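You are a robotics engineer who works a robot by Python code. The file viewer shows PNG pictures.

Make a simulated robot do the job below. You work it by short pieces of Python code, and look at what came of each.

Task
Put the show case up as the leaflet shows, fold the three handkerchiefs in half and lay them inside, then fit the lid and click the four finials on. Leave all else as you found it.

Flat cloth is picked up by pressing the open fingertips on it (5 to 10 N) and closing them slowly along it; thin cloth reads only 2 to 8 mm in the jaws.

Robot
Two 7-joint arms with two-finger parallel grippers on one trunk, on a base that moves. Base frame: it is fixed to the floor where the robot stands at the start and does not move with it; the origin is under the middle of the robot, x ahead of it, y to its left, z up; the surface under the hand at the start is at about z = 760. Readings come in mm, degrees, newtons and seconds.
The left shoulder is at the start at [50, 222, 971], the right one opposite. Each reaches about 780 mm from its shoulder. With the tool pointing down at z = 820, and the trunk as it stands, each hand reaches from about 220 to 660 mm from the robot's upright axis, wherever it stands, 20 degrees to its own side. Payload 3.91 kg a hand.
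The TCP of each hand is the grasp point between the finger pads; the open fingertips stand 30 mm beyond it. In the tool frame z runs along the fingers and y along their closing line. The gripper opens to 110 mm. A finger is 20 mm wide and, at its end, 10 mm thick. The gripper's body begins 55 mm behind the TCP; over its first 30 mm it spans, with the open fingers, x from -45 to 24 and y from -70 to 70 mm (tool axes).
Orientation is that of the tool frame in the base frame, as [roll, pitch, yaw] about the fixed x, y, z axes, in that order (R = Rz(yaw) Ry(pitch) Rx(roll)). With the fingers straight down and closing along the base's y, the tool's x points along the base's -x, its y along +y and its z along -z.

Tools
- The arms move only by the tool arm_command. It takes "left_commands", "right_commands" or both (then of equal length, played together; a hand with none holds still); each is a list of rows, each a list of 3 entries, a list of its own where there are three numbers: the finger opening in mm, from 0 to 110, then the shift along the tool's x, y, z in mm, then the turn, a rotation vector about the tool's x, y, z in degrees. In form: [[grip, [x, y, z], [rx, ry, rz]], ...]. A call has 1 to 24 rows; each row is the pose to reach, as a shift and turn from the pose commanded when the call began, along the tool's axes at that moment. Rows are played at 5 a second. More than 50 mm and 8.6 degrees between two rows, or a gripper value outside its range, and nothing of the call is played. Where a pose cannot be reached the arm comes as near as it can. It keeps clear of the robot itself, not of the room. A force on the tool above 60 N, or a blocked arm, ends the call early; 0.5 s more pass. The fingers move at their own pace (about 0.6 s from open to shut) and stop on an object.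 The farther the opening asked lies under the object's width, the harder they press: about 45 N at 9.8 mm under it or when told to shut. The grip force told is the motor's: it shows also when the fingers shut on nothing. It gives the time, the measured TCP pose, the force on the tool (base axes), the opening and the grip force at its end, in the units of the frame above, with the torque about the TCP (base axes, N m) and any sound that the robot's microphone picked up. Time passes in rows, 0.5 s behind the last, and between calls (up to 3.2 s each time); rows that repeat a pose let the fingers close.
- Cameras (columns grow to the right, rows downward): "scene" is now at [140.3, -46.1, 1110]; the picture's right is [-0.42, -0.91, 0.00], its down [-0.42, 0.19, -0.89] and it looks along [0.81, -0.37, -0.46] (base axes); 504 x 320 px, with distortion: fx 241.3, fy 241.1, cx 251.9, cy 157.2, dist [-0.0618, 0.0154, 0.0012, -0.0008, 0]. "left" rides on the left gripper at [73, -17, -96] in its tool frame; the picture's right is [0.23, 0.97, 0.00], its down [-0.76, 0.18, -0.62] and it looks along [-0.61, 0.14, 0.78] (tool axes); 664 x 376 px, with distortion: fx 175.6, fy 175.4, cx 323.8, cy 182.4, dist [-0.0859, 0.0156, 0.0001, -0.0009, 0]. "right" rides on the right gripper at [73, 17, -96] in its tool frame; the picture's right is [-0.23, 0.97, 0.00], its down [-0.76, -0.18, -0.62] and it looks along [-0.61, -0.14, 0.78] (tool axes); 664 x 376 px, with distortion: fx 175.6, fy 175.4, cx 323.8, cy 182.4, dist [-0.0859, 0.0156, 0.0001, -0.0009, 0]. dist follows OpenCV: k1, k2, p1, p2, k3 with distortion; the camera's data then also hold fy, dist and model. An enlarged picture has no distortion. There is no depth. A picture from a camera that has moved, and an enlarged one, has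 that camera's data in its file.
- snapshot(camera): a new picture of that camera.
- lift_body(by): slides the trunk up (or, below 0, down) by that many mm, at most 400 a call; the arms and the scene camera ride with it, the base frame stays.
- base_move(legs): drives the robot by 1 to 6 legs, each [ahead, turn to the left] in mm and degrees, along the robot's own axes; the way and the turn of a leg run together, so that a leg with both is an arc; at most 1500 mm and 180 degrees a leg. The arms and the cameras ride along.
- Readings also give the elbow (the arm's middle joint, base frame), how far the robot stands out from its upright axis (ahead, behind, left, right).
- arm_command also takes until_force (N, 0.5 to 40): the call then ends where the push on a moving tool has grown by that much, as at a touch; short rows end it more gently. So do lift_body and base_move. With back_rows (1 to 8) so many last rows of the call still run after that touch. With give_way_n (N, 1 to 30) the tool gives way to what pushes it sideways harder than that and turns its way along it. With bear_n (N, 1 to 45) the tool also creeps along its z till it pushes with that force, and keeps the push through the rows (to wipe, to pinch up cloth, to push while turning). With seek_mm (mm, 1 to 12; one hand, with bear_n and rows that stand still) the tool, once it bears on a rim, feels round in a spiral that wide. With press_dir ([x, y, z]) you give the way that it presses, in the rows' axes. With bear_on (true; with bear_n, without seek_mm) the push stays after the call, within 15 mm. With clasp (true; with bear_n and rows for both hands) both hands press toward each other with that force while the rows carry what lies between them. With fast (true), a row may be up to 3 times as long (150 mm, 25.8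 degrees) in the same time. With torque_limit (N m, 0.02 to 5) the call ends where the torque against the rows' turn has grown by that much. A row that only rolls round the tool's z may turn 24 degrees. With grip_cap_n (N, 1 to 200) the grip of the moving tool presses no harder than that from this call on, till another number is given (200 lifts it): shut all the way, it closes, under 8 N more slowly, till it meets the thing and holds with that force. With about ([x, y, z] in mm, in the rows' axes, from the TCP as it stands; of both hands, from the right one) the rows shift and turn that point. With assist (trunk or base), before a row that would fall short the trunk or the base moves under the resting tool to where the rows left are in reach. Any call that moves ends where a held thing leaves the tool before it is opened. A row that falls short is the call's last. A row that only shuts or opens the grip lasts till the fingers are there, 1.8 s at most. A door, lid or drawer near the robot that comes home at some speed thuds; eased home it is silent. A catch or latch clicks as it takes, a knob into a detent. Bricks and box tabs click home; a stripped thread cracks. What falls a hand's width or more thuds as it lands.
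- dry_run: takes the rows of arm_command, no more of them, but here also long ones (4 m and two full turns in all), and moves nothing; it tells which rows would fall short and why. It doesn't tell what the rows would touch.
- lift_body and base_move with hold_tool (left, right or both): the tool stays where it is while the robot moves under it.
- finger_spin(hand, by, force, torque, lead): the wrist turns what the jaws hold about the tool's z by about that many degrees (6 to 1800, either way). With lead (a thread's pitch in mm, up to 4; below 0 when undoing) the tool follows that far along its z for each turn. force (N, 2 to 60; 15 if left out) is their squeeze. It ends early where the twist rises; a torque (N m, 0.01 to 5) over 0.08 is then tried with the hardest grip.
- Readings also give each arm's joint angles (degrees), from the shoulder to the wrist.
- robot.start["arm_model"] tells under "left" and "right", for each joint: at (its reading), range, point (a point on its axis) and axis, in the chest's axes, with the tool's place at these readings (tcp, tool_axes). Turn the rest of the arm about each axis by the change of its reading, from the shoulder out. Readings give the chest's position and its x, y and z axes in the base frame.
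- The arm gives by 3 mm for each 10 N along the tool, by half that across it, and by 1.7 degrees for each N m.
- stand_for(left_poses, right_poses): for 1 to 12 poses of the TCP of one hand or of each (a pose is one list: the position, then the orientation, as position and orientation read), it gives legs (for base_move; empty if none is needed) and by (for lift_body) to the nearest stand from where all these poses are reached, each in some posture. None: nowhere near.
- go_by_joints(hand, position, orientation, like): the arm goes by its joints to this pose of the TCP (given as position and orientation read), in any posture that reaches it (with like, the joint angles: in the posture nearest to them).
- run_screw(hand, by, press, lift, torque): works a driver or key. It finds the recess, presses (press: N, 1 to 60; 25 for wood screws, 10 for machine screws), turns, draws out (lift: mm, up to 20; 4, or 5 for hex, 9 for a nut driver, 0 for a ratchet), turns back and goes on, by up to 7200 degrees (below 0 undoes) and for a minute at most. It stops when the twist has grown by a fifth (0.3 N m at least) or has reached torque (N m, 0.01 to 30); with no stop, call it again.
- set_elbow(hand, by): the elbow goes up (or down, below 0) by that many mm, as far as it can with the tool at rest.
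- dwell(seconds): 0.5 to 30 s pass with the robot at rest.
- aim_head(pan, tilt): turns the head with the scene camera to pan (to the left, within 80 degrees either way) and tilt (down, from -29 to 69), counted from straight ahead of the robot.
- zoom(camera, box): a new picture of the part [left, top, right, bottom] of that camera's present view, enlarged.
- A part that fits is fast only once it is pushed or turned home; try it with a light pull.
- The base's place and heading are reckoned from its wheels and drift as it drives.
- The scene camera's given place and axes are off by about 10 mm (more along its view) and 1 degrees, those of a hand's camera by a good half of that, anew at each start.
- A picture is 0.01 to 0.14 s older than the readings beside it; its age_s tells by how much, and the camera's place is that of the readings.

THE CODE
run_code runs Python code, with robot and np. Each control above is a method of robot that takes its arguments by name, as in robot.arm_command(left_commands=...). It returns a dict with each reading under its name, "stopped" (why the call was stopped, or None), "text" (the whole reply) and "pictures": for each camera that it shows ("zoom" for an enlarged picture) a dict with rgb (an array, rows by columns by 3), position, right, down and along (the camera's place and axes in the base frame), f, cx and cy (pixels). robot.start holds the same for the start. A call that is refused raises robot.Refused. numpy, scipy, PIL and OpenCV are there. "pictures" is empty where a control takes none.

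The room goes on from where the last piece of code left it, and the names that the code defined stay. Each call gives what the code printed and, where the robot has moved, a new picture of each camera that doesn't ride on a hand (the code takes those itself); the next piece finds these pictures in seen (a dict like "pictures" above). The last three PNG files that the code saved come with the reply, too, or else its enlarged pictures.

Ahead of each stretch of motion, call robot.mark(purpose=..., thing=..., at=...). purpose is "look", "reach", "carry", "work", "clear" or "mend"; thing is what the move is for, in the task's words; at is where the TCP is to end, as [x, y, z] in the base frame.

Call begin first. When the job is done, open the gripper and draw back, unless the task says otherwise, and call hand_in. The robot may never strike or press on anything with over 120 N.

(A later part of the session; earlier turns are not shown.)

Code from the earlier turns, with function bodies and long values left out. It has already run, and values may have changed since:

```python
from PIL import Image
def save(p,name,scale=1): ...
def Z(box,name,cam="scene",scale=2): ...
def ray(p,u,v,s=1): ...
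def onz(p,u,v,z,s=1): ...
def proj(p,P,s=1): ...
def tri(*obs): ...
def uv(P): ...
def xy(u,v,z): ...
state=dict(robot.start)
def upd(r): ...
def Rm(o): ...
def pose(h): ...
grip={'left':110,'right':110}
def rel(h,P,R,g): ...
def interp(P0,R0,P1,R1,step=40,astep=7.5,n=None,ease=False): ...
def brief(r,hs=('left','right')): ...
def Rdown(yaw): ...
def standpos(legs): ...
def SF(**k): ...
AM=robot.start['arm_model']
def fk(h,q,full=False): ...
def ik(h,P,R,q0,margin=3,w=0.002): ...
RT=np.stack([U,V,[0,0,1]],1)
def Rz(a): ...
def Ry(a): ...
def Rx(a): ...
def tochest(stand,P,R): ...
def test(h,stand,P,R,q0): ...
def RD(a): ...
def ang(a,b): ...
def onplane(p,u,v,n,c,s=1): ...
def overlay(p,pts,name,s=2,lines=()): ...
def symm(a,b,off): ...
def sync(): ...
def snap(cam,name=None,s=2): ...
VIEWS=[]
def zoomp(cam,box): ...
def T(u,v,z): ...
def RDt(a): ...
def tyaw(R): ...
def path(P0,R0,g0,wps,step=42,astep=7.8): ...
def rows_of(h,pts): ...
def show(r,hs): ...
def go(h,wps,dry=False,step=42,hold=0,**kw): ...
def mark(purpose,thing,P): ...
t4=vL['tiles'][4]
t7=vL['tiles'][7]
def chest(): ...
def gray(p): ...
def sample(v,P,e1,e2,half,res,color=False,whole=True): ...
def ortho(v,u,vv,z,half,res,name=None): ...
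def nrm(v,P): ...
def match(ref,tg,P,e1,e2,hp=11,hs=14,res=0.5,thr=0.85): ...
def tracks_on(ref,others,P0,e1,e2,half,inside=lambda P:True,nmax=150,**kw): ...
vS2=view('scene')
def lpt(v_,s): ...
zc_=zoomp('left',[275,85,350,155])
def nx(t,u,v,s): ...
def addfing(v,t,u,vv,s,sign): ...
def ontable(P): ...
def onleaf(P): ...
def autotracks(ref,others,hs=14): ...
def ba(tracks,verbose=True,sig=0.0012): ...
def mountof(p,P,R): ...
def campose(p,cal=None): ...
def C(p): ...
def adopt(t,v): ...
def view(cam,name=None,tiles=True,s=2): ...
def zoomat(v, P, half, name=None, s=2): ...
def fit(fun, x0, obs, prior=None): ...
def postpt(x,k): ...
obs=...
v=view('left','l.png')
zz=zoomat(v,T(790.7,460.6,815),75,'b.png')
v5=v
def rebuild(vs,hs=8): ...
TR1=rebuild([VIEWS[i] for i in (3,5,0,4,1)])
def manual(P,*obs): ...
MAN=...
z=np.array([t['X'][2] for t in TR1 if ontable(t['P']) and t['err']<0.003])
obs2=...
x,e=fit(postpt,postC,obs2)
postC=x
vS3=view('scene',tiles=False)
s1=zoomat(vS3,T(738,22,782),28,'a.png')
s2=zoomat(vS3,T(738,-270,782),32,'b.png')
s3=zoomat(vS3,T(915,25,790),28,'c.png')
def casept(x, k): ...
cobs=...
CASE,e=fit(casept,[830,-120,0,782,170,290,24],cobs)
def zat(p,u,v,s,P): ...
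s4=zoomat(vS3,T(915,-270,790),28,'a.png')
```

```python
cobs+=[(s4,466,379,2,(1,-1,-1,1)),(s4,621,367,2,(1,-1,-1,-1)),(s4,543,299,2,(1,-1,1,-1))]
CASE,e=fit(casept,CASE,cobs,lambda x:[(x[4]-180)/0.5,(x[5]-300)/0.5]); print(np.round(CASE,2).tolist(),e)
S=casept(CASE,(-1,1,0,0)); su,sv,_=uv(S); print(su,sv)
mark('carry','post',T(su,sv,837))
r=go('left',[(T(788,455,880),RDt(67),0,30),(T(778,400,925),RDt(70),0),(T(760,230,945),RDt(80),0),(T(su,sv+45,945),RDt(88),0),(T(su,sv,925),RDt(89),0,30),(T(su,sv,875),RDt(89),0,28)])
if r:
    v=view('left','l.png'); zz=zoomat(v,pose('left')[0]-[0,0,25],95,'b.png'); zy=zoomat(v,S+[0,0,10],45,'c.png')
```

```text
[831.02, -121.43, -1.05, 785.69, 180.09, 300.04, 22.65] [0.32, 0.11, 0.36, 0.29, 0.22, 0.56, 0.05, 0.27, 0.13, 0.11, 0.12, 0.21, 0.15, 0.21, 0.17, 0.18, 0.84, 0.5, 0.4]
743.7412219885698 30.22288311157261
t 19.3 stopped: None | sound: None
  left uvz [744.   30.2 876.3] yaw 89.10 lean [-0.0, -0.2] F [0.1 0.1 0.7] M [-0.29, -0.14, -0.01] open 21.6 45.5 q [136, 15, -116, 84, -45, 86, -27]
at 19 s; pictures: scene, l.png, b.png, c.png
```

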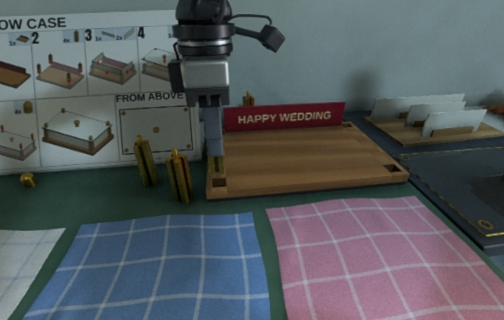

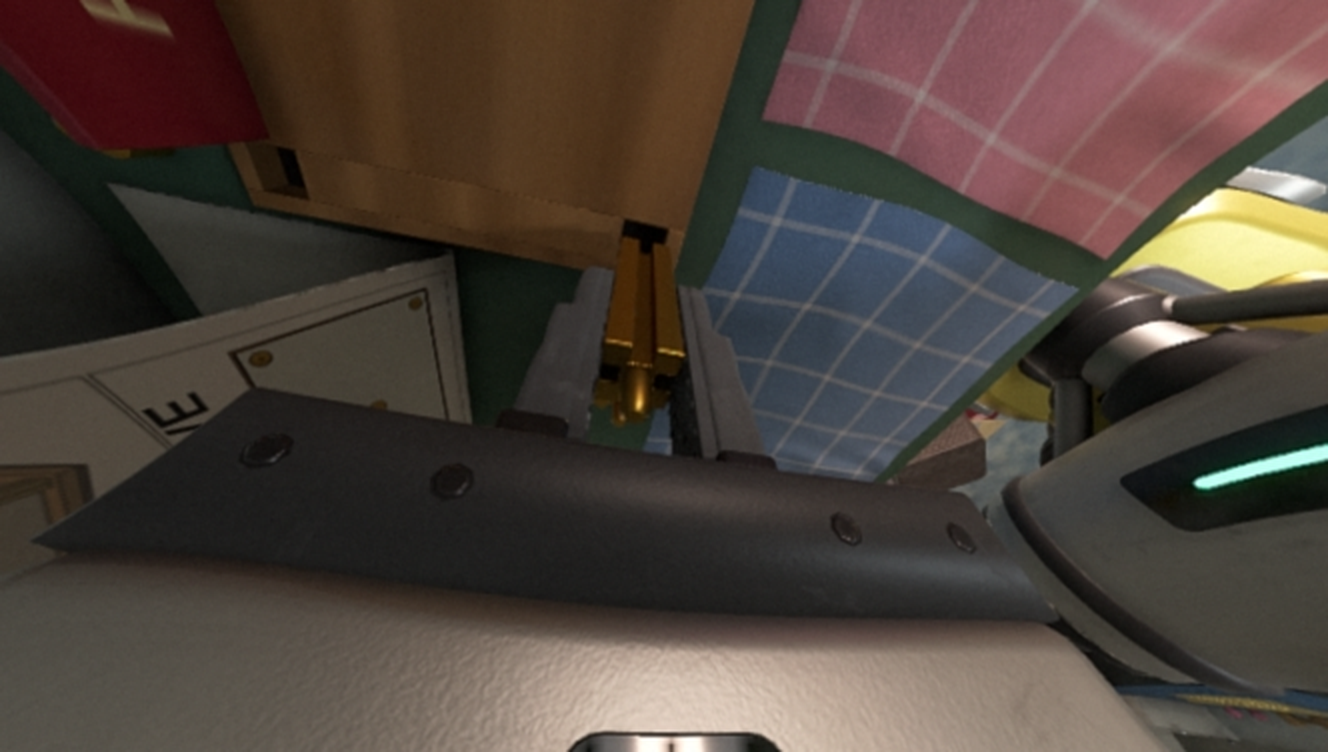

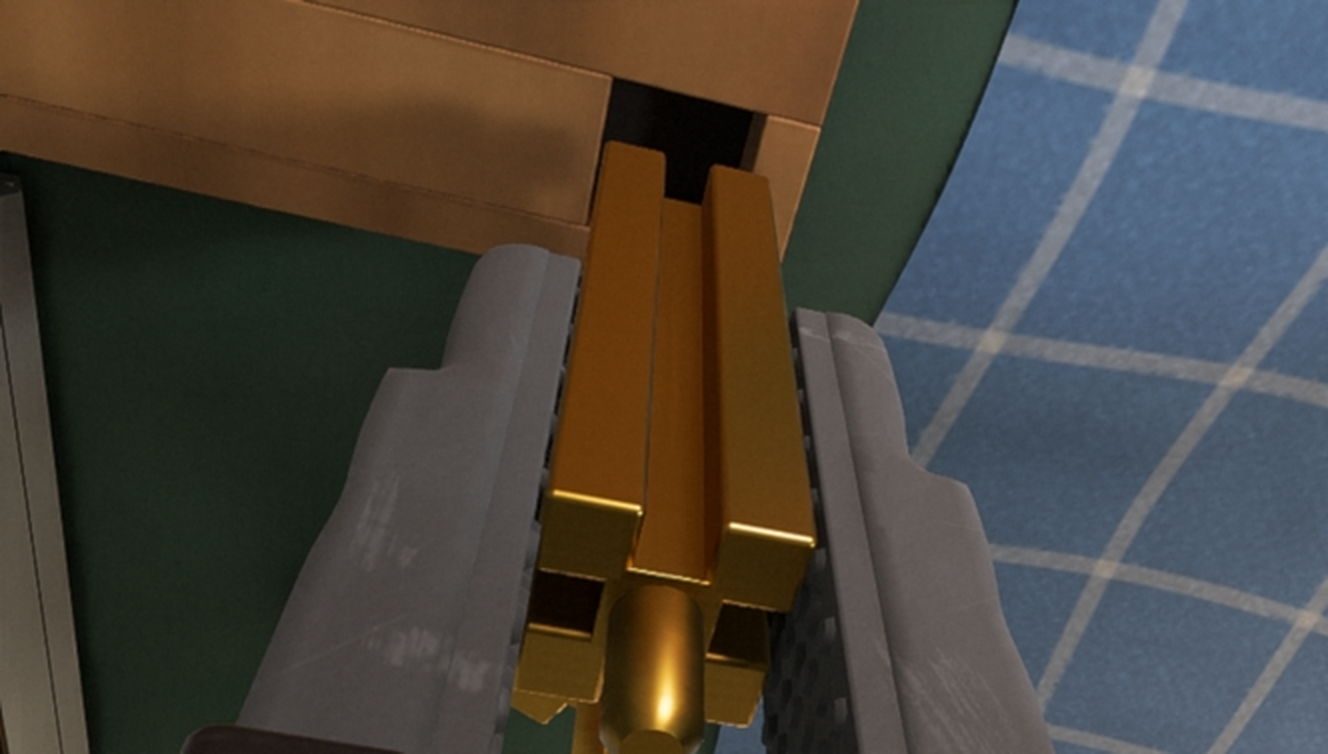

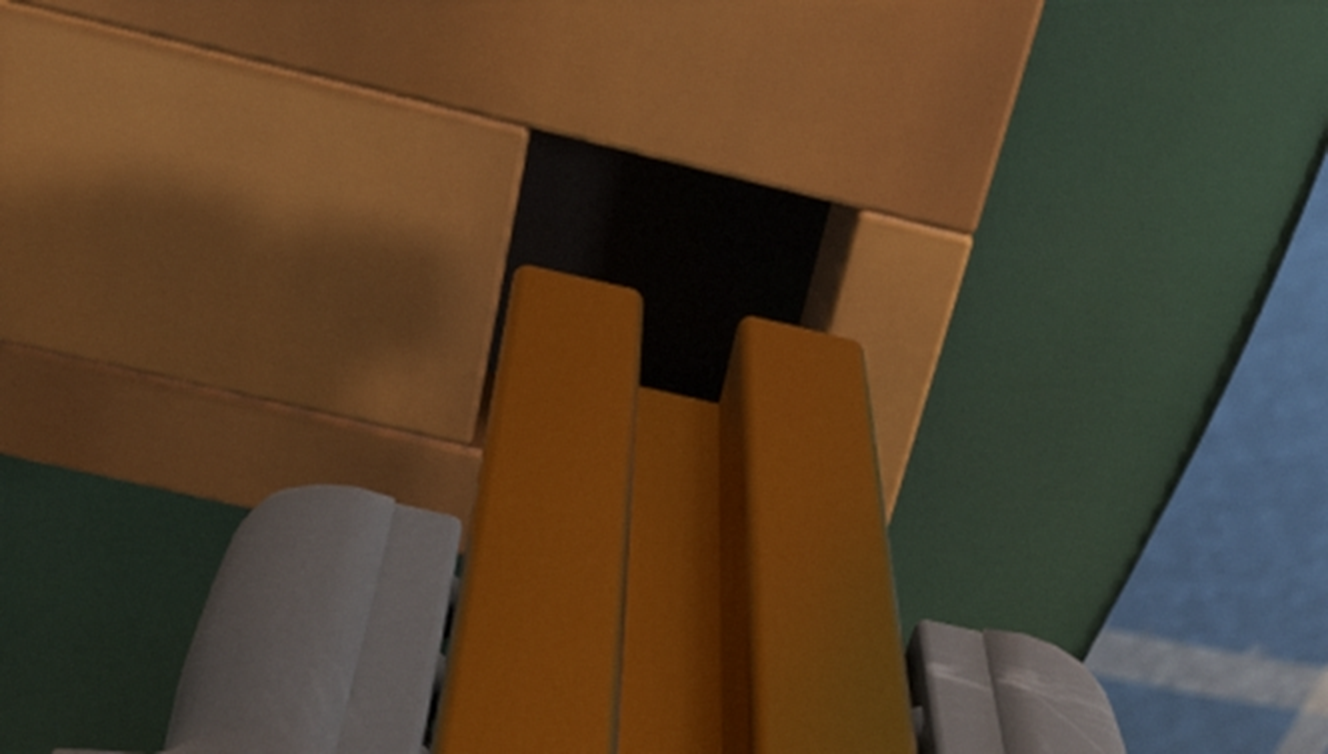

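```python
v7=v
TR1=rebuild([VIEWS[i] for i in (3,5,v7['id'],0,4,1)])
ba(TR1+MAN)
print('tool',uv(v7['tool'][0]))
for n,(a,b) in dict(nb=(529,128),nf=(861,210),fb=(475,442)).items(): print(n,np.round(uv(onz(C(zy),a,b,785.3,2)),2).tolist())
zb_=v7['tool'][0][2]-(828-761.0)
for n,(a,b) in dict(pb=(517,262),pf=(862,342)).items(): print(n,np.round(uv(onz(C(zy),a,b,zb_,2)),2).tolist())
for n,(a,b) in dict(t1=(550,490),t2=(818,541),t3=(514,690),t4=(754,727)).items(): print(n,np.round(uv(onz(C(zz),a,b,zb_+79,2)),2).tolist())
cobs+=[(zy,529,128,2,(-1,1,1,-1)),(zy,861,210,2,(-1,1,-1,-1)),(zy,475,442,2,(-1,1,1,1))]
CASE,e=fit(casept,CASE,cobs,lambda x:[(x[4]-180)/0.5,(x[5]-300)/0.5]); print(np.round(CASE,2).tolist(),e); print(uv(casept(CASE,(-1,1,0,0))))
```

```text
left rot [-0.07, -0.06, -0.24] +- [0.12, 0.1, 0.09] t [ 2.7  3.4 14.8] +- [0.3 0.7 0.8]
right rot [-0.3, -0.44, -0.4] +- [0.38, 0.27, 0.28] t [-2.9 -0.2  1.3] +- [2.2 2.8 2. ]
scene rot [0.01, 0.03, 0.58] +- [0.16, 0.13, 0.11] t [  1.7  -5.6 -29.9] +- [1.  1.3 1. ]
n 135 median err mrad 0.11 inl 1.0 finger [-0.11, 1.09, -0.02] [0.0, -0.6, 0.3, -0.3, 0.2, 0.1, -0.3, -0.4, -0.2, 0.5, -0.2, 0.6] maxdev mm 0.13
tool [743.7  30.3 876.5]
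nb [755.66, 18.76, 785.3]
nf [732.21, 19.2, 785.3]
fb [755.76, 41.37, 785.3]
pb [754.85, 19.71, 809.46]
pf [733.13, 19.96, 809.46]
t1 [754.34, 20.4, 888.46]
t2 [732.83, 20.69, 888.46]
t3 [754.48, 42.29, 888.46]
t4 [732.65, 42.23, 888.46]
[831.42, -121.49, -1.02, 785.62, 180.05, 300.15, 22.71] [0.34, 0.12, 0.32, 0.28, 0.15, 0.48, 0.14, 0.24, 0.11, 0.11, 0.02, 0.08, 0.28, 0.3, 0.26, 0.1, 0.9, 0.57, 0.43, 0.42, 0.29, 0.14]
[744.1  30.2 785.6]
at 19 s; pictures: none, as the robot has not moved
```

```python
def rm(h,ds,g=None,rv=None,**kw):
    # rows as table-axes offsets from the pose commanded now
    R=pose(h)[1]; rows=[]
    for i,d in enumerate(ds):
        gi=(g[i] if isinstance(g,(list,tuple)) else g) if g is not None else grip[h]
        r_=[0,0,0] if rv is None else [float(x) for x in R.T@RT@np.array(rv[i],float)]
        rows.append([float(gi),[float(x) for x in R.T@RT@np.array(d,float)],r_])
    r=upd(robot.arm_command(**{h+'_commands':rows},**kw)); grip[h]=rows[-1][0]; show(r,[h]); return r
mark('carry','post',T(744,30.5,837))
r=rm('left',[(0,-0.2,-z) for z in (8,16,21,25,29,33,37,41,44)],until_force=10)
```

```text
t 21.6 stopped: None | sound: None
  left uvz [744.2  29.8 837.2] yaw 89.10 lean [0.1, -0.3] F [-1.  -2.7  9.1] M [0.01, -0.07, 0.03] open 21.6 45.5 q [133, 16, -119, 89, -47, 80, -25]
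at 22 s; pictures: scene
```

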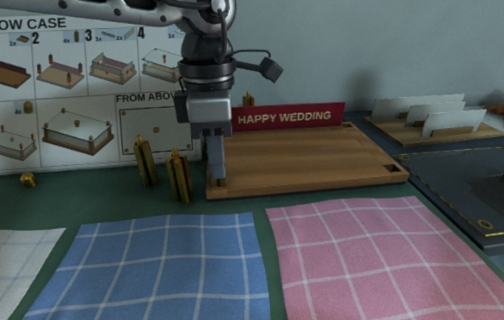

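```python
mark('work','post',T(744,30.5,836))
r=rm('left',[(0,0,0)]*6,bear_n=30)
print(r['text'])
```

```text
t 23.1 stopped: None | sound: None
  left uvz [744.2  29.5 837. ] yaw 89.20 lean [0.2, -0.2] F [-0.9 -1.4 28.3] M [0.38, -0.07, -0.08] open 21.6 44.7 q [133, 16, -119, 89, -48, 80, -25]
  > left_mean force: [-0.74, -0.81, 25.99]
  > right_mean force: [-1.12, -0.13, 0.12]
t: 23.1
left_position: [708.2, -230.5, 837.0]
left_orientation: [-179.8, -0.2, -111.1]
left_wrist_force: [-1.3, -1.0, 28.3]
left_mean force: [-0.74, -0.81, 25.99]
left_moment: [0.33, -0.2, -0.08]
left_opening: 21.6
left_finger_force: 44.7
left_joint angles: [133.2, 15.8, -118.7, 88.8, -47.7, 79.8, -25.1]
left_elbow: [675.0, 54.0, 1063.0]
right_position: [479.5, -604.3, 941.3]
right_orientation: [-179.9, 0.1, -127.6]
right_wrist_force: [-1.1, 0.0, 0.1]
right_mean force: [-1.12, -0.13, 0.12]
right_moment: [0.11, -0.14, 0.18]
right_opening: 60.3
right_finger_force: 0.0
right_joint angles: [-22.6, 127.2, 41.3, 81.7, 123.1, -106.0, -63.2]
right_elbow: [215.0, -537.0, 1040.0]
left joints allow a turn about the tool's z of: [160.0, -210.0]
trunk travel left (down, up): [-113.0, 369.0]
robot x, y, heading: [306.6, -78.4, -27.4]
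stands out: [490.0, 290.0, 360.0, 520.0]
chest position: [302.5, -73.7, 870.4]
chest axes: [[0.885, -0.4655, 0.002], [0.4655, 0.885, 0.0002], [-0.0018, 0.0007, 1.0]]
head pan, tilt: [-0.1, 31.9]
at 23 s; pictures: scene
```

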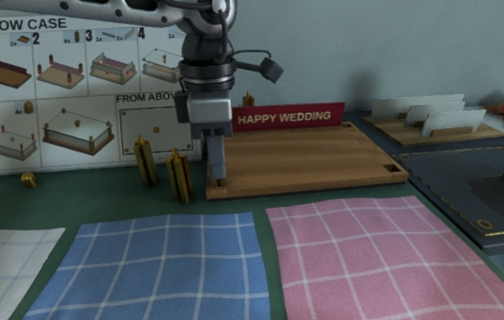

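```python
Pc=onz(C(s1),175,418,CASE[3],2); print('wood bottom',zat(s1,195,556,2,Pc),'plate bottom',zat(s1,207,613,2,Pc+T(1,-1,0)))
Pc=onz(C(s1),546,388,CASE[3],2); print('wood bottom',zat(s1,555,524,2,Pc))
print('socket floor',zat(s1,301,322,2,casept(CASE,(-1,1,1,1))),zat(s2,492,335,2,casept(CASE,(-1,-1,1,-1))))
vs_=view('scene',tiles=False); q1=zoomat(vs_,T(922,-10,820),40,'a.png'); q2=zoomat(vs_,T(744,30,810),45,'b.png')
```

```text
wood bottom 770.0971786489947 plate bottom 762.6227889173095
wood bottom 770.3119932447614
socket floor 769.9971842409614 770.4040066578934
at 23 s; pictures: a.png, b.png
```

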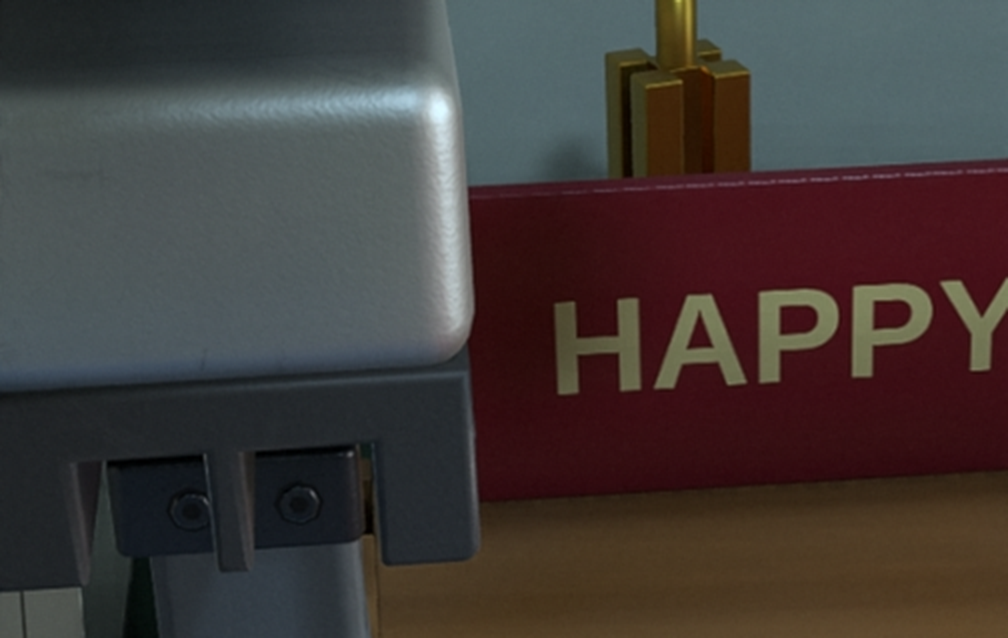

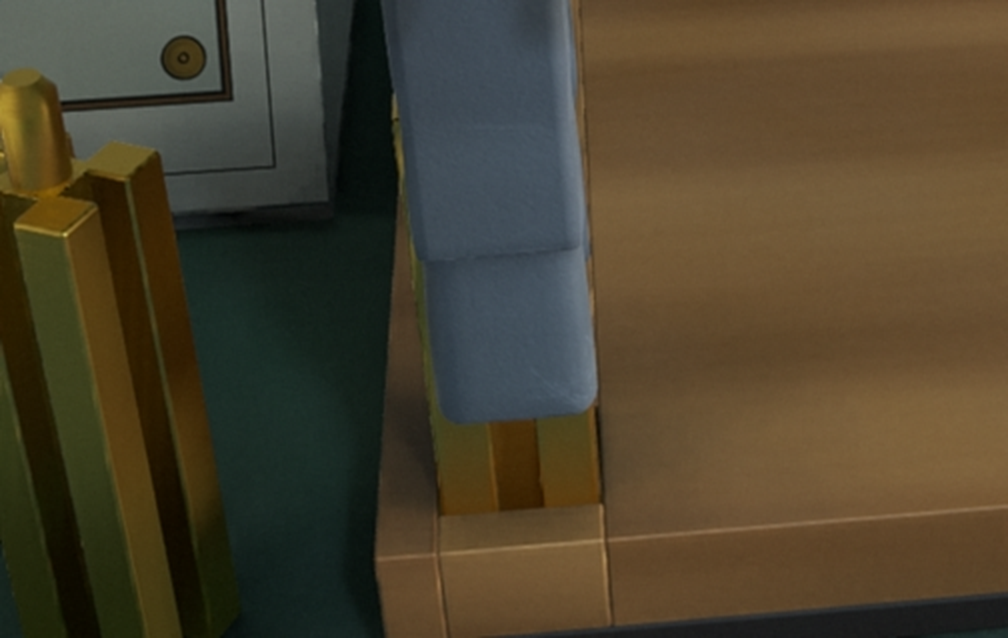

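```python
mark('clear','post',T(600,260,965))
P,R=pose('left'); u0,v0,z0=uv(P)
r=go('left',[(T(u0,v0,z0+1),RDt(89),40),(T(u0,v0,z0+2),RDt(89),40),(T(u0,v0,905),RDt(89),42,35),(T(700,80,935),RDt(89),42),(T(620,270,950),RDt(89),42)])
v=view('left','l.png')
qR=state['right_joint angles']
c,Q=chest(); print(uv(c),np.degrees(np.arctan2(Q[1,0],Q[0,0]))+20.3)
def scan(h,st,items,q0):
    q=np.array(q0,float)
    for n,P,R in items:
        q,e=ik(h,*tochest(st,P,R),q); print('  ',n,np.round(q).astype(int).tolist(),round(e,1))
for st in ((309,36,-7.4,871),(309,36,35,871),(309,36,35,950)):
    print(st)
    scan('right',st,[('mid',(700,-100,940),RD(70)),('Bup',(740,88,920),RD(62)),('B',(740,88,828),RD(62)),('over',(740,30,945),RD(70)),('FRup',(738,-270,900),RD(89)),('FR',(738,-270,837),RD(89)),
       ('Aup',(790,150,930),RD(95)),('A',(790,150,828),RD(95)),('BLup',(924,27,935),RD(89)),('BL',(924,27,837),RD(89)),('Dup',(1015,-45,920),RD(25)),('D',(1015,-45,828),RD(25)),('BRup',(919,-273,935),RD(89)),('BR',(919,-273,837),RD(89))],qR)
```

```text
t 26.6 stopped: None | sound: None
  left uvz [620.1 271.2 936.3] yaw 89.00 lean [-0.1, 0.0] F [ 0.2 -0.3  0.8] M [-0.04, -0.24, -0.24] open 42.4 0.0 q [158, 63, -114, 115, -46, 112, -29]
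[310.5  35.6 868.8] -7.44893393139796
(309, 36, -7.4, 871)
   mid [-46, 144, 81, 96, 127, -94, -14] 47.6
   Bup [-51, 144, 81, 105, 121, -63, 10] 183.2
   B [-56, 144, 81, 110, 110, -61, 13] 185.7
   over [-48, 144, 81, 100, 125, -72, -4] 146.2
   FRup [-52, 138, 75, 81, 116, -105, -58] 0.0
   FR [-57, 134, 72, 90, 112, -97, -55] 0.0
   Aup [-54, 144, 81, 101, 116, -56, -19] 252.7
   A [-56, 144, 81, 106, 105, -54, -18] 260.3
   BLup [-57, 144, 81, 85, 110, -63, -34] 232.9
   BL [-63, 144, 76, 98, 104, -54, -33] 205.3
   Dup [-63, 144, 79, 80, 112, -57, 9] 229.4
   D [-63, 144, 69, 84, 113, -50, 10] 223.2
   BRup [-63, 144, 85, 61, 103, -91, -70] 98.9
   BR [-63, 144, 69, 66, 110, -79, -70] 81.7
(309, 36, 35, 871)
   mid [17, 116, 25, 117, 135, -112, 3] 0.0
   Bup [-23, 144, 45, 99, 139, -90, 14] 0.0
   B [-28, 141, 41, 111, 132, -76, 19] 0.0
   over [-15, 135, 44, 102, 137, -98, 4] 0.0
   FRup [59, 127, -32, 109, 119, -112, -57] 0.0
   FR [65, 128, -47, 117, 114, -103, -57] 0.0
   Aup [-61, 144, 94, 81, 111, -112, -10] 9.8
   A [-63, 141, 80, 92, 111, -97, -8] 0.0
   BLup [-52, 138, 72, 57, 109, -112, -40] 0.0
   BL [-59, 129, 70, 73, 107, -100, -34] 0.0
   Dup [-61, 144, 78, 23, 94, -112, -5] 8.3
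   D [-63, 135, 63, 41, 108, -100, 3] 0.0
   BRup [-7, 118, 17, 57, 109, -112, -77] 0.0
   BR [6, 103, 8, 73, 98, -107, -69] 0.0
(309, 36, 35, 950)
   mid [19, 100, 19, 129, 124, -112, 11] 0.0
   Bup [-24, 144, 37, 110, 136, -75, 16] 0.0
   B [-34, 144, 33, 117, 126, -61, 22] 0.0
   over [-16, 133, 35, 114, 133, -84, 6] 0.0
   FRup [66, 129, -51, 119, 113, -100, -57] 0.0
   FR [68, 130, -64, 124, 106, -90, -57] 0.0
   Aup [103, 38, -76, 89, 100, -112, -5] 0.0
   A [92, 42, -80, 97, 93, -101, -4] 0.0
   BLup [108, 51, -85, 71, 95, -112, -32] 0.0
   BL [98, 56, -87, 80, 93, -100, -30] 0.0
   Dup [108, 45, -88, 39, 87, -109, 3] 0.0
   D [97, 52, -88, 51, 89, -99, 9] 0.0
   BRup [165, 79, -144, 68, 93, -112, -70] 13.0
   BR [165, 95, -144, 80, 82, -109, -68] 0.0
at 27 s; pictures: scene, l.png
```

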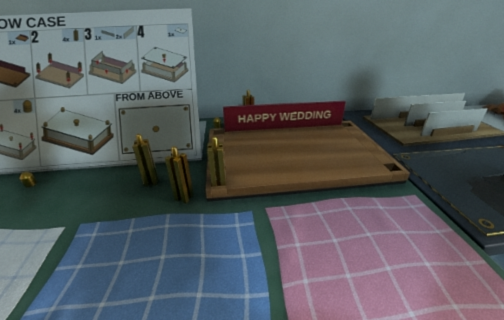

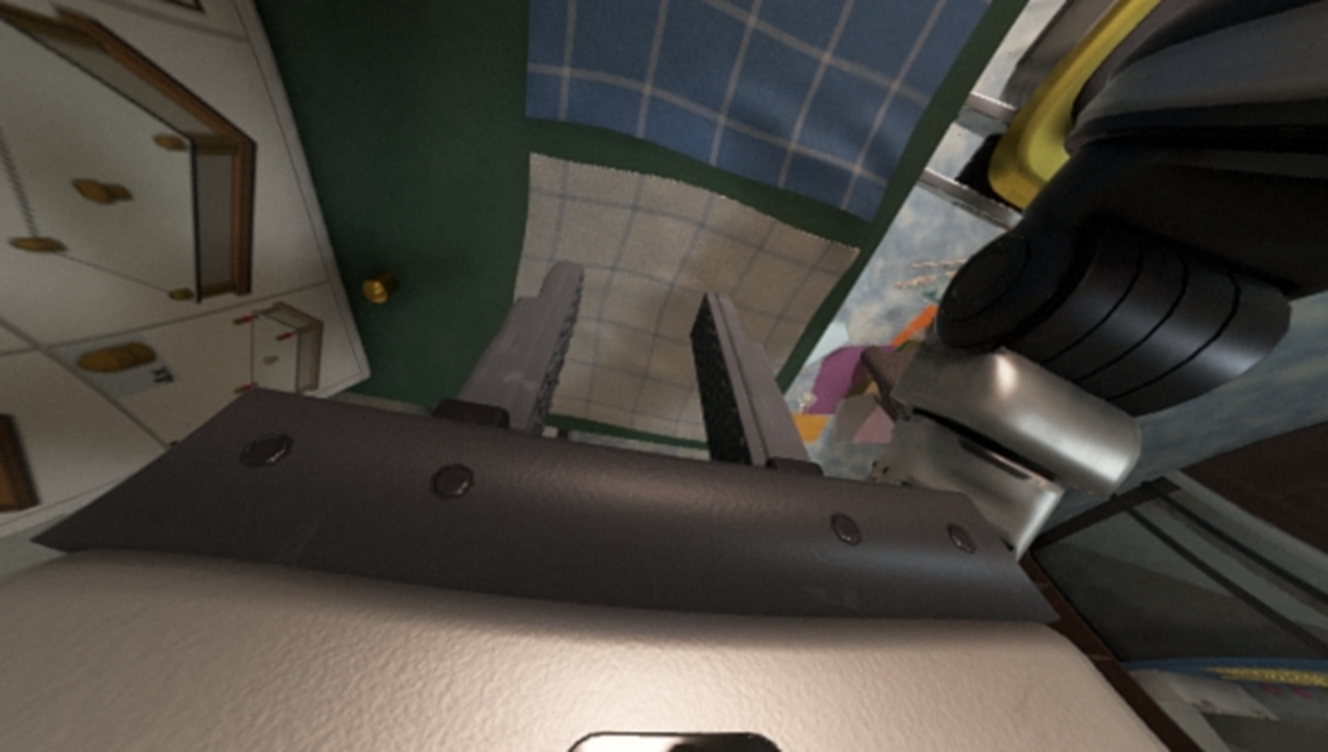

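```python
def best(h,st,P,R,seeds):
    Pc,Rc=tochest(st,P,R); rg=np.array(AM[h]['range']); out=None
    for s in seeds:
        q,e=ik(h,Pc,Rc,s,margin=0)
        if e>0.5: continue
        for it in range(25):
            p,r,pts,axs=fk(h,q,True); J=np.vstack([np.cross(axs,p-pts).T,axs.T*200]); n=np.linalg.svd(J)[2][-1]
            cost=lambda q:np.sum(np.exp(-np.minimum(q-rg[:,0],rg[:,1]-q)/8))
            d=n*4*(1 if cost(q+n)<cost(q-n) else -1)
            q2,e2=ik(h,Pc,Rc,q+d,margin=0)
            if e2>0.5 or cost(q2)>cost(q)-1e-4: break
            q=q2
        m=np.minimum(q-rg[:,0],rg[:,1]-q).min()
        if out is None or m>out[0]: out=(m,q)
        break
    return out
seedsR=[(110,50,-95,75,95,-95,0),(90,70,-80,50,90,-90,0),(120,70,-100,100,100,-95,0)]
items=[('B',(740,88,828),RD(62)),('Bup',(740,88,935),RD(62)),('FRup',(738,-270,935),RD(89)),('FR',(738,-270,837),RD(89)),
       ('Aup',(790,150,930),RD(95)),('BLup',(924,27,935),RD(89)),('Dup',(1015,-45,935),RD(25)),('D',(1015,-45,828),RD(25)),('BRup',(919,-273,935),RD(89)),
       ('long',(995,-480,835),Rx(30)@RD(95)),('longup',(990,-470,890),Rx(30)@RD(95)),('long-',(995,-480,835),Rx(30)@RD(-85)),('s1',(945,-498,835),Rx(20)@RD(95)),('s2',(890,-501,835),RD(95)),('frontup',(741,-120,920),Rx(30)@RD(89)),('lid',(715,-470,800),RD(0))]
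print((Rx(30)@RD(95))[:,2])
for st in ((309,36,28,970),(309,36,38,920),(309,36,38,970),(309,36,38,1020)):
    print(st)
    for n,P,R in items:
        b=best('right',st,P,R,seedsR); print('  ',n,None if b is None else (round(b[0]),np.round(b[1]).astype(int).tolist()))
```

```text
[-0.   0.5 -0.9]
(309, 36, 28, 970)
   B (33, [114, 42, -110, 111, 105, -81, 31])
   Bup (27, [130, 39, -112, 104, 121, -88, 25])
   FRup (21, [43, 126, -33, 115, 120, -92, -58])
   FR (21, [54, 120, -56, 123, 105, -83, -54])
   Aup (26, [124, 26, -112, 83, 120, -89, -16])
   BLup (20, [122, 37, -117, 64, 115, -95, -39])
   Dup (12, [109, 24, -116, 15, 111, -103, -8])
   D (26, [102, 36, -110, 38, 106, -89, 3])
   BRup (9, [141, 73, -126, 69, 98, -106, -69])
   long None
   longup None
   long- None
   s1 None
   s2 (17, [118, 85, -107, 37, 82, -98, -116])
   frontup (21, [63, 105, -43, 123, 126, -80, -38])
   lid (18, [69, 129, -82, 96, 102, -81, -5])
(309, 36, 38, 920)
   B (26, [125, 56, -111, 118, 110, -89, 34])
   Bup (18, [143, 49, -117, 107, 126, -97, 27])
   FRup (10, [58, 137, -40, 111, 122, -104, -62])
   FR (13, [72, 134, -61, 122, 109, -97, -58])
   Aup (21, [135, 38, -117, 89, 124, -94, -13])
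   BLup (13, [135, 50, -124, 70, 115, -102, -37])
   Dup (10, [125, 43, -126, 34, 113, -105, -1])
   D (20, [114, 55, -115, 53, 104, -95, 8])
   BRup None
   long None
   longup None
   long- None
   s1 None
   s2 (17, [34, 104, -38, 32, 99, -98, -123])
   frontup (23, [77, 119, -46, 121, 133, -90, -37])
   lid (5, [81, 142, -78, 92, 97, -96, -10])
(309, 36, 38, 970)
   B (23, [115, 58, -109, 121, 102, -85, 36])
   Bup (22, [135, 53, -113, 113, 119, -93, 31])
   FRup (12, [65, 135, -50, 118, 116, -100, -60])
   FR (14, [76, 133, -73, 125, 102, -90, -58])
   Aup (24, [127, 42, -114, 95, 117, -91, -10])
   BLup (18, [130, 54, -122, 77, 111, -97, -34])
   Dup (15, [121, 50, -120, 45, 108, -100, 5])
   D (26, [108, 57, -113, 56, 102, -89, 10])
   BRup (25, [13, 120, -23, 75, 121, -90, -76])
   long None
   longup None
   long- None
   s1 None
   s2 (29, [32, 107, -59, 38, 119, -86, -122])
   frontup (18, [86, 121, -62, 126, 127, -86, -39])
   lid (5, [76, 142, -88, 94, 100, -83, -11])
(309, 36, 38, 1020)
   B (23, [104, 58, -107, 121, 94, -82, 38])
   Bup (27, [128, 55, -113, 117, 112, -88, 33])
   FRup (13, [73, 134, -62, 122, 108, -97, -58])
   FR (14, [77, 133, -84, 126, 95, -82, -57])
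   Aup (29, [121, 44, -113, 99, 112, -86, -7])
   BLup (22, [122, 58, -117, 81, 106, -93, -31])
   Dup (20, [116, 54, -118, 52, 105, -95, 8])
   D (30, [99, 58, -107, 57, 99, -85, 10])
   BRup (15, [41, 103, -33, 80, 98, -100, -69])
   long None
   longup None
   long- None
   s1 None
   s2 (34, [44, 104, -72, 40, 117, -81, -121])
   frontup (14, [93, 123, -77, 130, 120, -81, -42])
   lid (11, [44, 136, -99, 94, 129, -50, -22])
at 27 s; pictures: none, as the robot has not moved
```

```python
items=[('long',(995,-480,835),Rx(-30)@RD(95)),('longup',(990,-470,890),Rx(-30)@RD(95)),('long-',(995,-480,835),Rx(-30)@RD(-85)),('long20',(992,-450,835),Rx(-20)@RD(95)),('s1',(945,-498,835),Rx(-20)@RD(95)),('s1up',(945,-498,880),Rx(-20)@RD(95)),('s2',(890,-501,835),RD(95)),('frontup',(741,-120,920),Rx(-30)@RD(89)),
 ('left up',(834,28,920),Rz(-1)@Rz(-90)@Rx(-20)@RD(90)),('right up',(829,-272,920),Rz(-91)@Rx(-20)@RD(90))]
for st in ((309,36,38,970),(309,36,38,1020),(325,20,38,1000)):
    print(st)
    for n,P,R in items:
        b=best('right',st,P,R,seedsR+[(40,80,-20,35,40,-88,-70)]); print('  ',n,None if b is None else (round(b[0]),np.round(b[1]).astype(int).tolist()))
vR=VIEWS[1]
ims=[ortho(vR,930,-500,832,180,0.6),ortho(vS2,930,-500,832,180,0.6)]
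Image.fromarray(np.hstack(ims)).save('a.png')
vs_=view('scene'); zk=zoomat(vs_,T(930,-490,800),70,'b.png')
```

```text
(309, 36, 38, 970)
   long (22, [102, 78, -98, 24, 60, -85, -111])
   longup (22, [118, 78, -105, 29, 52, -93, -112])
   long- (23, [101, 78, -98, 25, 59, -85, 69])
   long20 (25, [109, 79, -104, 27, 69, -90, -111])
   s1 (26, [37, 94, -34, 40, 71, -89, -111])
   s1up (15, [120, 89, -91, 36, 47, -100, -118])
   s2 (29, [32, 107, -59, 38, 119, -86, -122])
   frontup (15, [3, 131, 4, 128, 117, -100, -18])
   left up (13, [131, 58, -124, 87, 128, -102, 64])
   right up (17, [14, 128, -36, 85, 134, -98, 12])
(309, 36, 38, 1020)
   long (23, [87, 79, -93, 25, 66, -79, -107])
   longup (26, [106, 82, -101, 34, 58, -89, -106])
   long- (23, [88, 79, -95, 25, 67, -79, 73])
   long20 (26, [94, 81, -99, 28, 76, -83, -108])
   s1 (36, [30, 95, -44, 41, 84, -79, -107])
   s1up (27, [36, 95, -35, 40, 73, -88, -110])
   s2 (34, [44, 104, -72, 40, 117, -81, -121])
   frontup (12, [-3, 126, 2, 132, 110, -95, -12])
   left up (17, [122, 61, -120, 90, 123, -98, 65])
   right up (21, [18, 122, -40, 88, 128, -94, 16])
(325, 20, 38, 1000)
   long (28, [94, 87, -94, 44, 61, -87, -100])
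   longup (18, [111, 88, -98, 48, 52, -97, -103])
   long- (28, [93, 87, -93, 44, 61, -87, 80])
   long20 (24, [97, 88, -94, 45, 68, -91, -100])
   s1 (38, [29, 104, -53, 54, 93, -77, -101])
   s1up (29, [35, 104, -46, 52, 85, -86, -103])
   s2 (35, [46, 111, -73, 53, 117, -80, -115])
   frontup (12, [-4, 129, 8, 132, 116, -96, -10])
   left up (17, [126, 58, -122, 92, 127, -98, 68])
   right up (21, [20, 126, -39, 93, 130, -94, 19])
at 27 s; pictures: a.png, b.png
```

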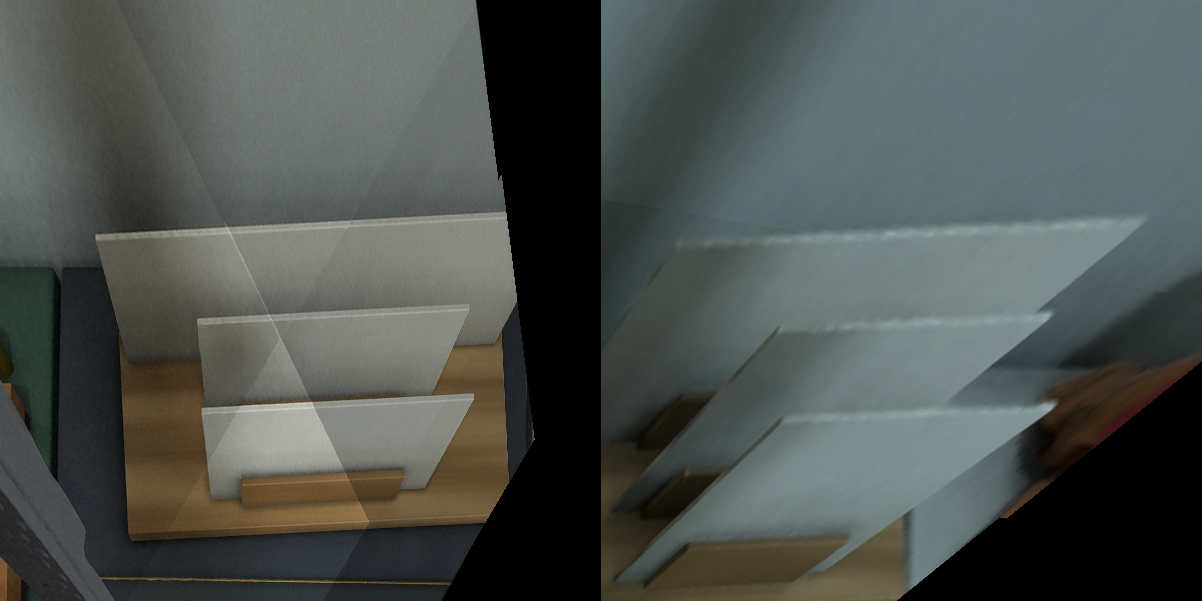

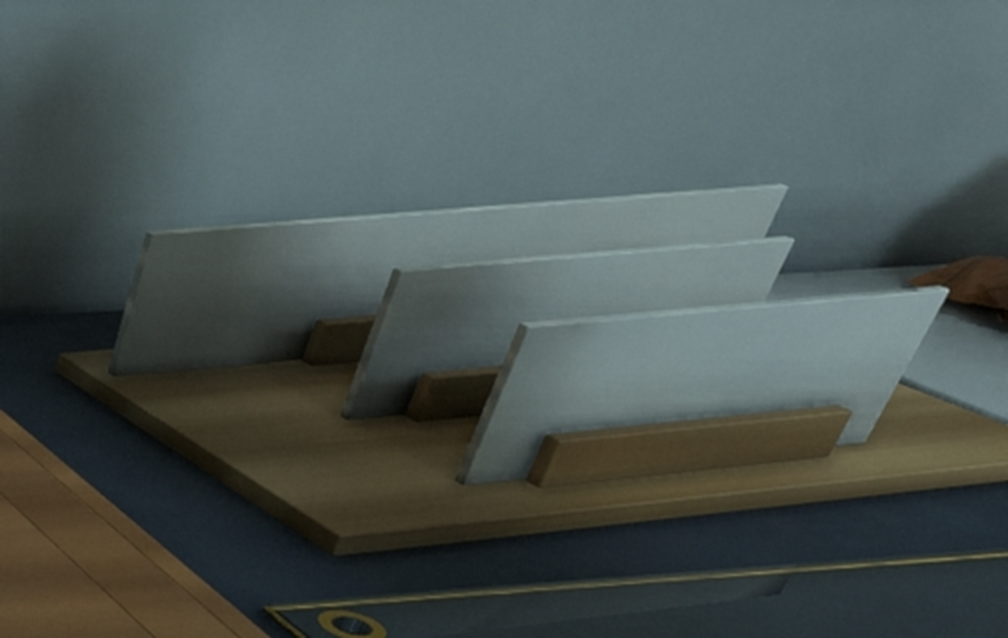

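```python
items=[('B',(740,88,828),RD(62)),('Bup',(740,88,925),RD(62)),('FRup',(738,-270,900),RD(89)),('FR',(738,-270,837),RD(89)),
       ('A',(790,150,828),RD(95)),('Aup',(790,150,900),RD(95)),('BLup',(924,27,925),RD(89)),('BL',(924,27,837),RD(89)),('Dup',(1015,-45,935),RD(25)),('D',(1015,-45,828),RD(25)),('BRup',(919,-273,935),RD(89)),
       ('long',(975,-490,835),Rx(-25)@RD(93)),('longup',(975,-480,895),Rx(-25)@RD(93)),('s1',(922,-505,835),Rx(-15)@RD(93)),('s2',(869,-505,835),RD(93)),('frontup',(741,-120,920),Rx(-25)@RD(89)),('lid',(715,-470,800),RD(0)),('lidup',(831,-121,920),RD(0)),('F2',(990,40,790),RD(20))]
seeds1=[(-45,130,55,80,115,-95,0),(-10,120,20,80,115,-95,-50),(30,125,-30,100,115,-95,-50)]
for st in ((309,36,45,900),(309,36,45,960),(309,36,52,960)):
    print(st)
    for n,P,R in items:
        b=best('right',st,P,R,seeds1); print('  ',n,None if b is None else (round(b[0]),np.round(b[1]).astype(int).tolist()))
```

```text
(309, 36, 45, 900)
   B (22, [-27, 120, 42, 122, 118, -84, 32])
   Bup (20, [-18, 127, 45, 111, 130, -95, 26])
   FRup (3, [70, 144, -49, 113, 118, -108, -64])
   FR (4, [80, 143, -62, 120, 109, -104, -62])
   A (16, [-42, 131, 49, 104, 118, -83, -8])
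   Aup (15, [-38, 132, 55, 97, 123, -94, -10])
   BLup (18, [-24, 128, 29, 76, 124, -97, -39])
   BL (27, [-29, 120, 28, 86, 116, -88, -34])
   Dup (13, [-37, 133, 23, 41, 128, -102, -2])
   D (25, [-38, 122, 24, 59, 121, -88, 6])
   BRup (17, [21, 129, -33, 67, 125, -98, -82])
   long (18, [-10, 107, -30, 20, 110, -82, -119])
   longup None
   s1 (6, [-22, 86, 94, 33, 8, -109, -133])
   s2 (23, [38, 118, -73, 34, 128, -92, -128])
   frontup (9, [26, 138, -10, 124, 126, -106, -30])
   lid (0, [93, 147, -72, 88, 86, -110, -15])
   lidup (17, [32, 127, -19, 104, 125, -98, 45])
   F2 (19, [-47, 127, 31, 67, 121, -81, 23])
(309, 36, 45, 960)
   B (18, [-34, 119, 38, 126, 110, -76, 34])
   Bup (25, [-24, 122, 44, 119, 123, -89, 30])
   FRup (4, [80, 143, -61, 120, 109, -105, -62])
   FR (4, [89, 143, -75, 125, 99, -101, -61])
   A (16, [-46, 131, 43, 108, 114, -73, -6])
   Aup (17, [-42, 130, 52, 103, 118, -86, -8])
   BLup (24, [-26, 123, 27, 83, 120, -90, -36])
   BL (29, [-34, 118, 26, 90, 113, -80, -32])
   Dup (21, [-36, 126, 25, 54, 122, -94, 3])
   D (24, [-42, 121, 20, 64, 122, -78, 7])
   BRup (23, [30, 124, -41, 76, 120, -92, -78])
   long (28, [4, 104, -43, 30, 107, -76, -112])
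   longup (26, [-2, 110, -37, 28, 110, -81, -115])
   s1 (10, [-38, 77, 92, 40, 25, -105, -126])
   s2 (1, [-53, 72, 112, 42, 35, -114, -130])
   frontup (13, [26, 132, -16, 131, 118, -100, -22])
   lid (0, [112, 147, -76, 91, 70, -115, -18])
   lidup (23, [37, 124, -30, 111, 119, -91, 47])
   F2 (15, [-51, 128, 25, 69, 125, -71, 23])
(309, 36, 52, 960)
   B (12, [-13, 111, 18, 132, 108, -79, 36])
   Bup (20, [-2, 119, 23, 124, 124, -89, 30])
   FRup None
   FR None
   A (26, [-35, 121, 34, 114, 111, -75, -4])
   Aup (26, [-30, 121, 41, 110, 117, -87, -6])
   BLup (25, [-5, 119, 5, 89, 119, -90, -35])
   BL (33, [-8, 111, 2, 95, 110, -82, -31])
   Dup (23, [-17, 121, 3, 60, 124, -92, 3])
   D (34, [-20, 111, 3, 70, 115, -81, 9])
   BRup (18, [45, 129, -54, 76, 116, -95, -80])
   long (23, [14, 81, 81, 27, -25, -92, -135])
   longup (18, [10, 89, 73, 24, -13, -97, -133])
   s1 (15, [5, 80, 109, 35, -35, -100, -147])
   s2 (1, [-58, 71, 139, 34, 10, -114, -141])
   frontup (9, [42, 137, -31, 135, 117, -103, -25])
   lid None
   lidup (18, [54, 129, -45, 113, 117, -95, 46])
   F2 (28, [-38, 116, 17, 76, 116, -73, 26])
at 27 s; pictures: none, as the robot has not moved
```

```python
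mark('reach','post',T(869,3,1021))
r=upd(robot.lift_body(by=80)); show(r,['left','right'])
if r['stopped'] is None:
    r=upd(robot.base_move(legs=[[0,48]])); show(r,['left','right'])
    r=upd(robot.aim_head(pan=-48,tilt=36))
    STAND=2
    c,Q=chest(); print(uv(c),np.degrees(np.arctan2(Q[1,0],Q[0,0]))+20.3)
    v2R=view('right','r.png'); v2S=view('scene','s.png',s=2.5)
```

```text
t 28.1 stopped: None | sound: None
  left uvz [ 620.2  270.6 1015.9] yaw 89.10 lean [-0.3, 0.1] F [-0.2 -1.4  0.4] M [0.09, -0.25, -0.18] open 42.4 0.0 q [158, 63, -114, 116, -46, 112, -29]
  right uvz [ 660.7 -400.3 1020.4] yaw 72.60 lean [0.03, 0.1] F [-0.6 -0.   1.8] M [0.02, 0.07, 0.17] open 60.3 0.0 q [-22, 127, 41, 82, 123, -106, -63]
t 32.6 stopped: stopped in leg 1: the robot was blocked (the scanner: something stands in the base's way); the commanded pose is now the measured one | sound: None
  left uvz [ 556.2  336.8 1016.6] yaw 102.60 lean [-0.22, 0.05] F [-0.1 -1.3  0.2] M [0.13, -0.3, -0.1] open 42.4 0.0 q [159, 63, -114, 116, -46, 112, -29]
  right uvz [ 753.3 -305.6 1021.1] yaw 86.30 lean [0.01, 0.1] F [-0.2 -1.1  1.3] M [0.16, 0.14, 0.16] open 60.3 0.0 q [-22, 127, 41, 82, 123, -106, -63]
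  > stops so far: 1
  > stopped in leg 1: the robot was blocked (the scanner: something stands in the base's way); the commanded pose is now the measured one
[310.5  35.7 950. ] 6.1595344971013635
at 34 s; pictures: scene, r.png, s.png
```

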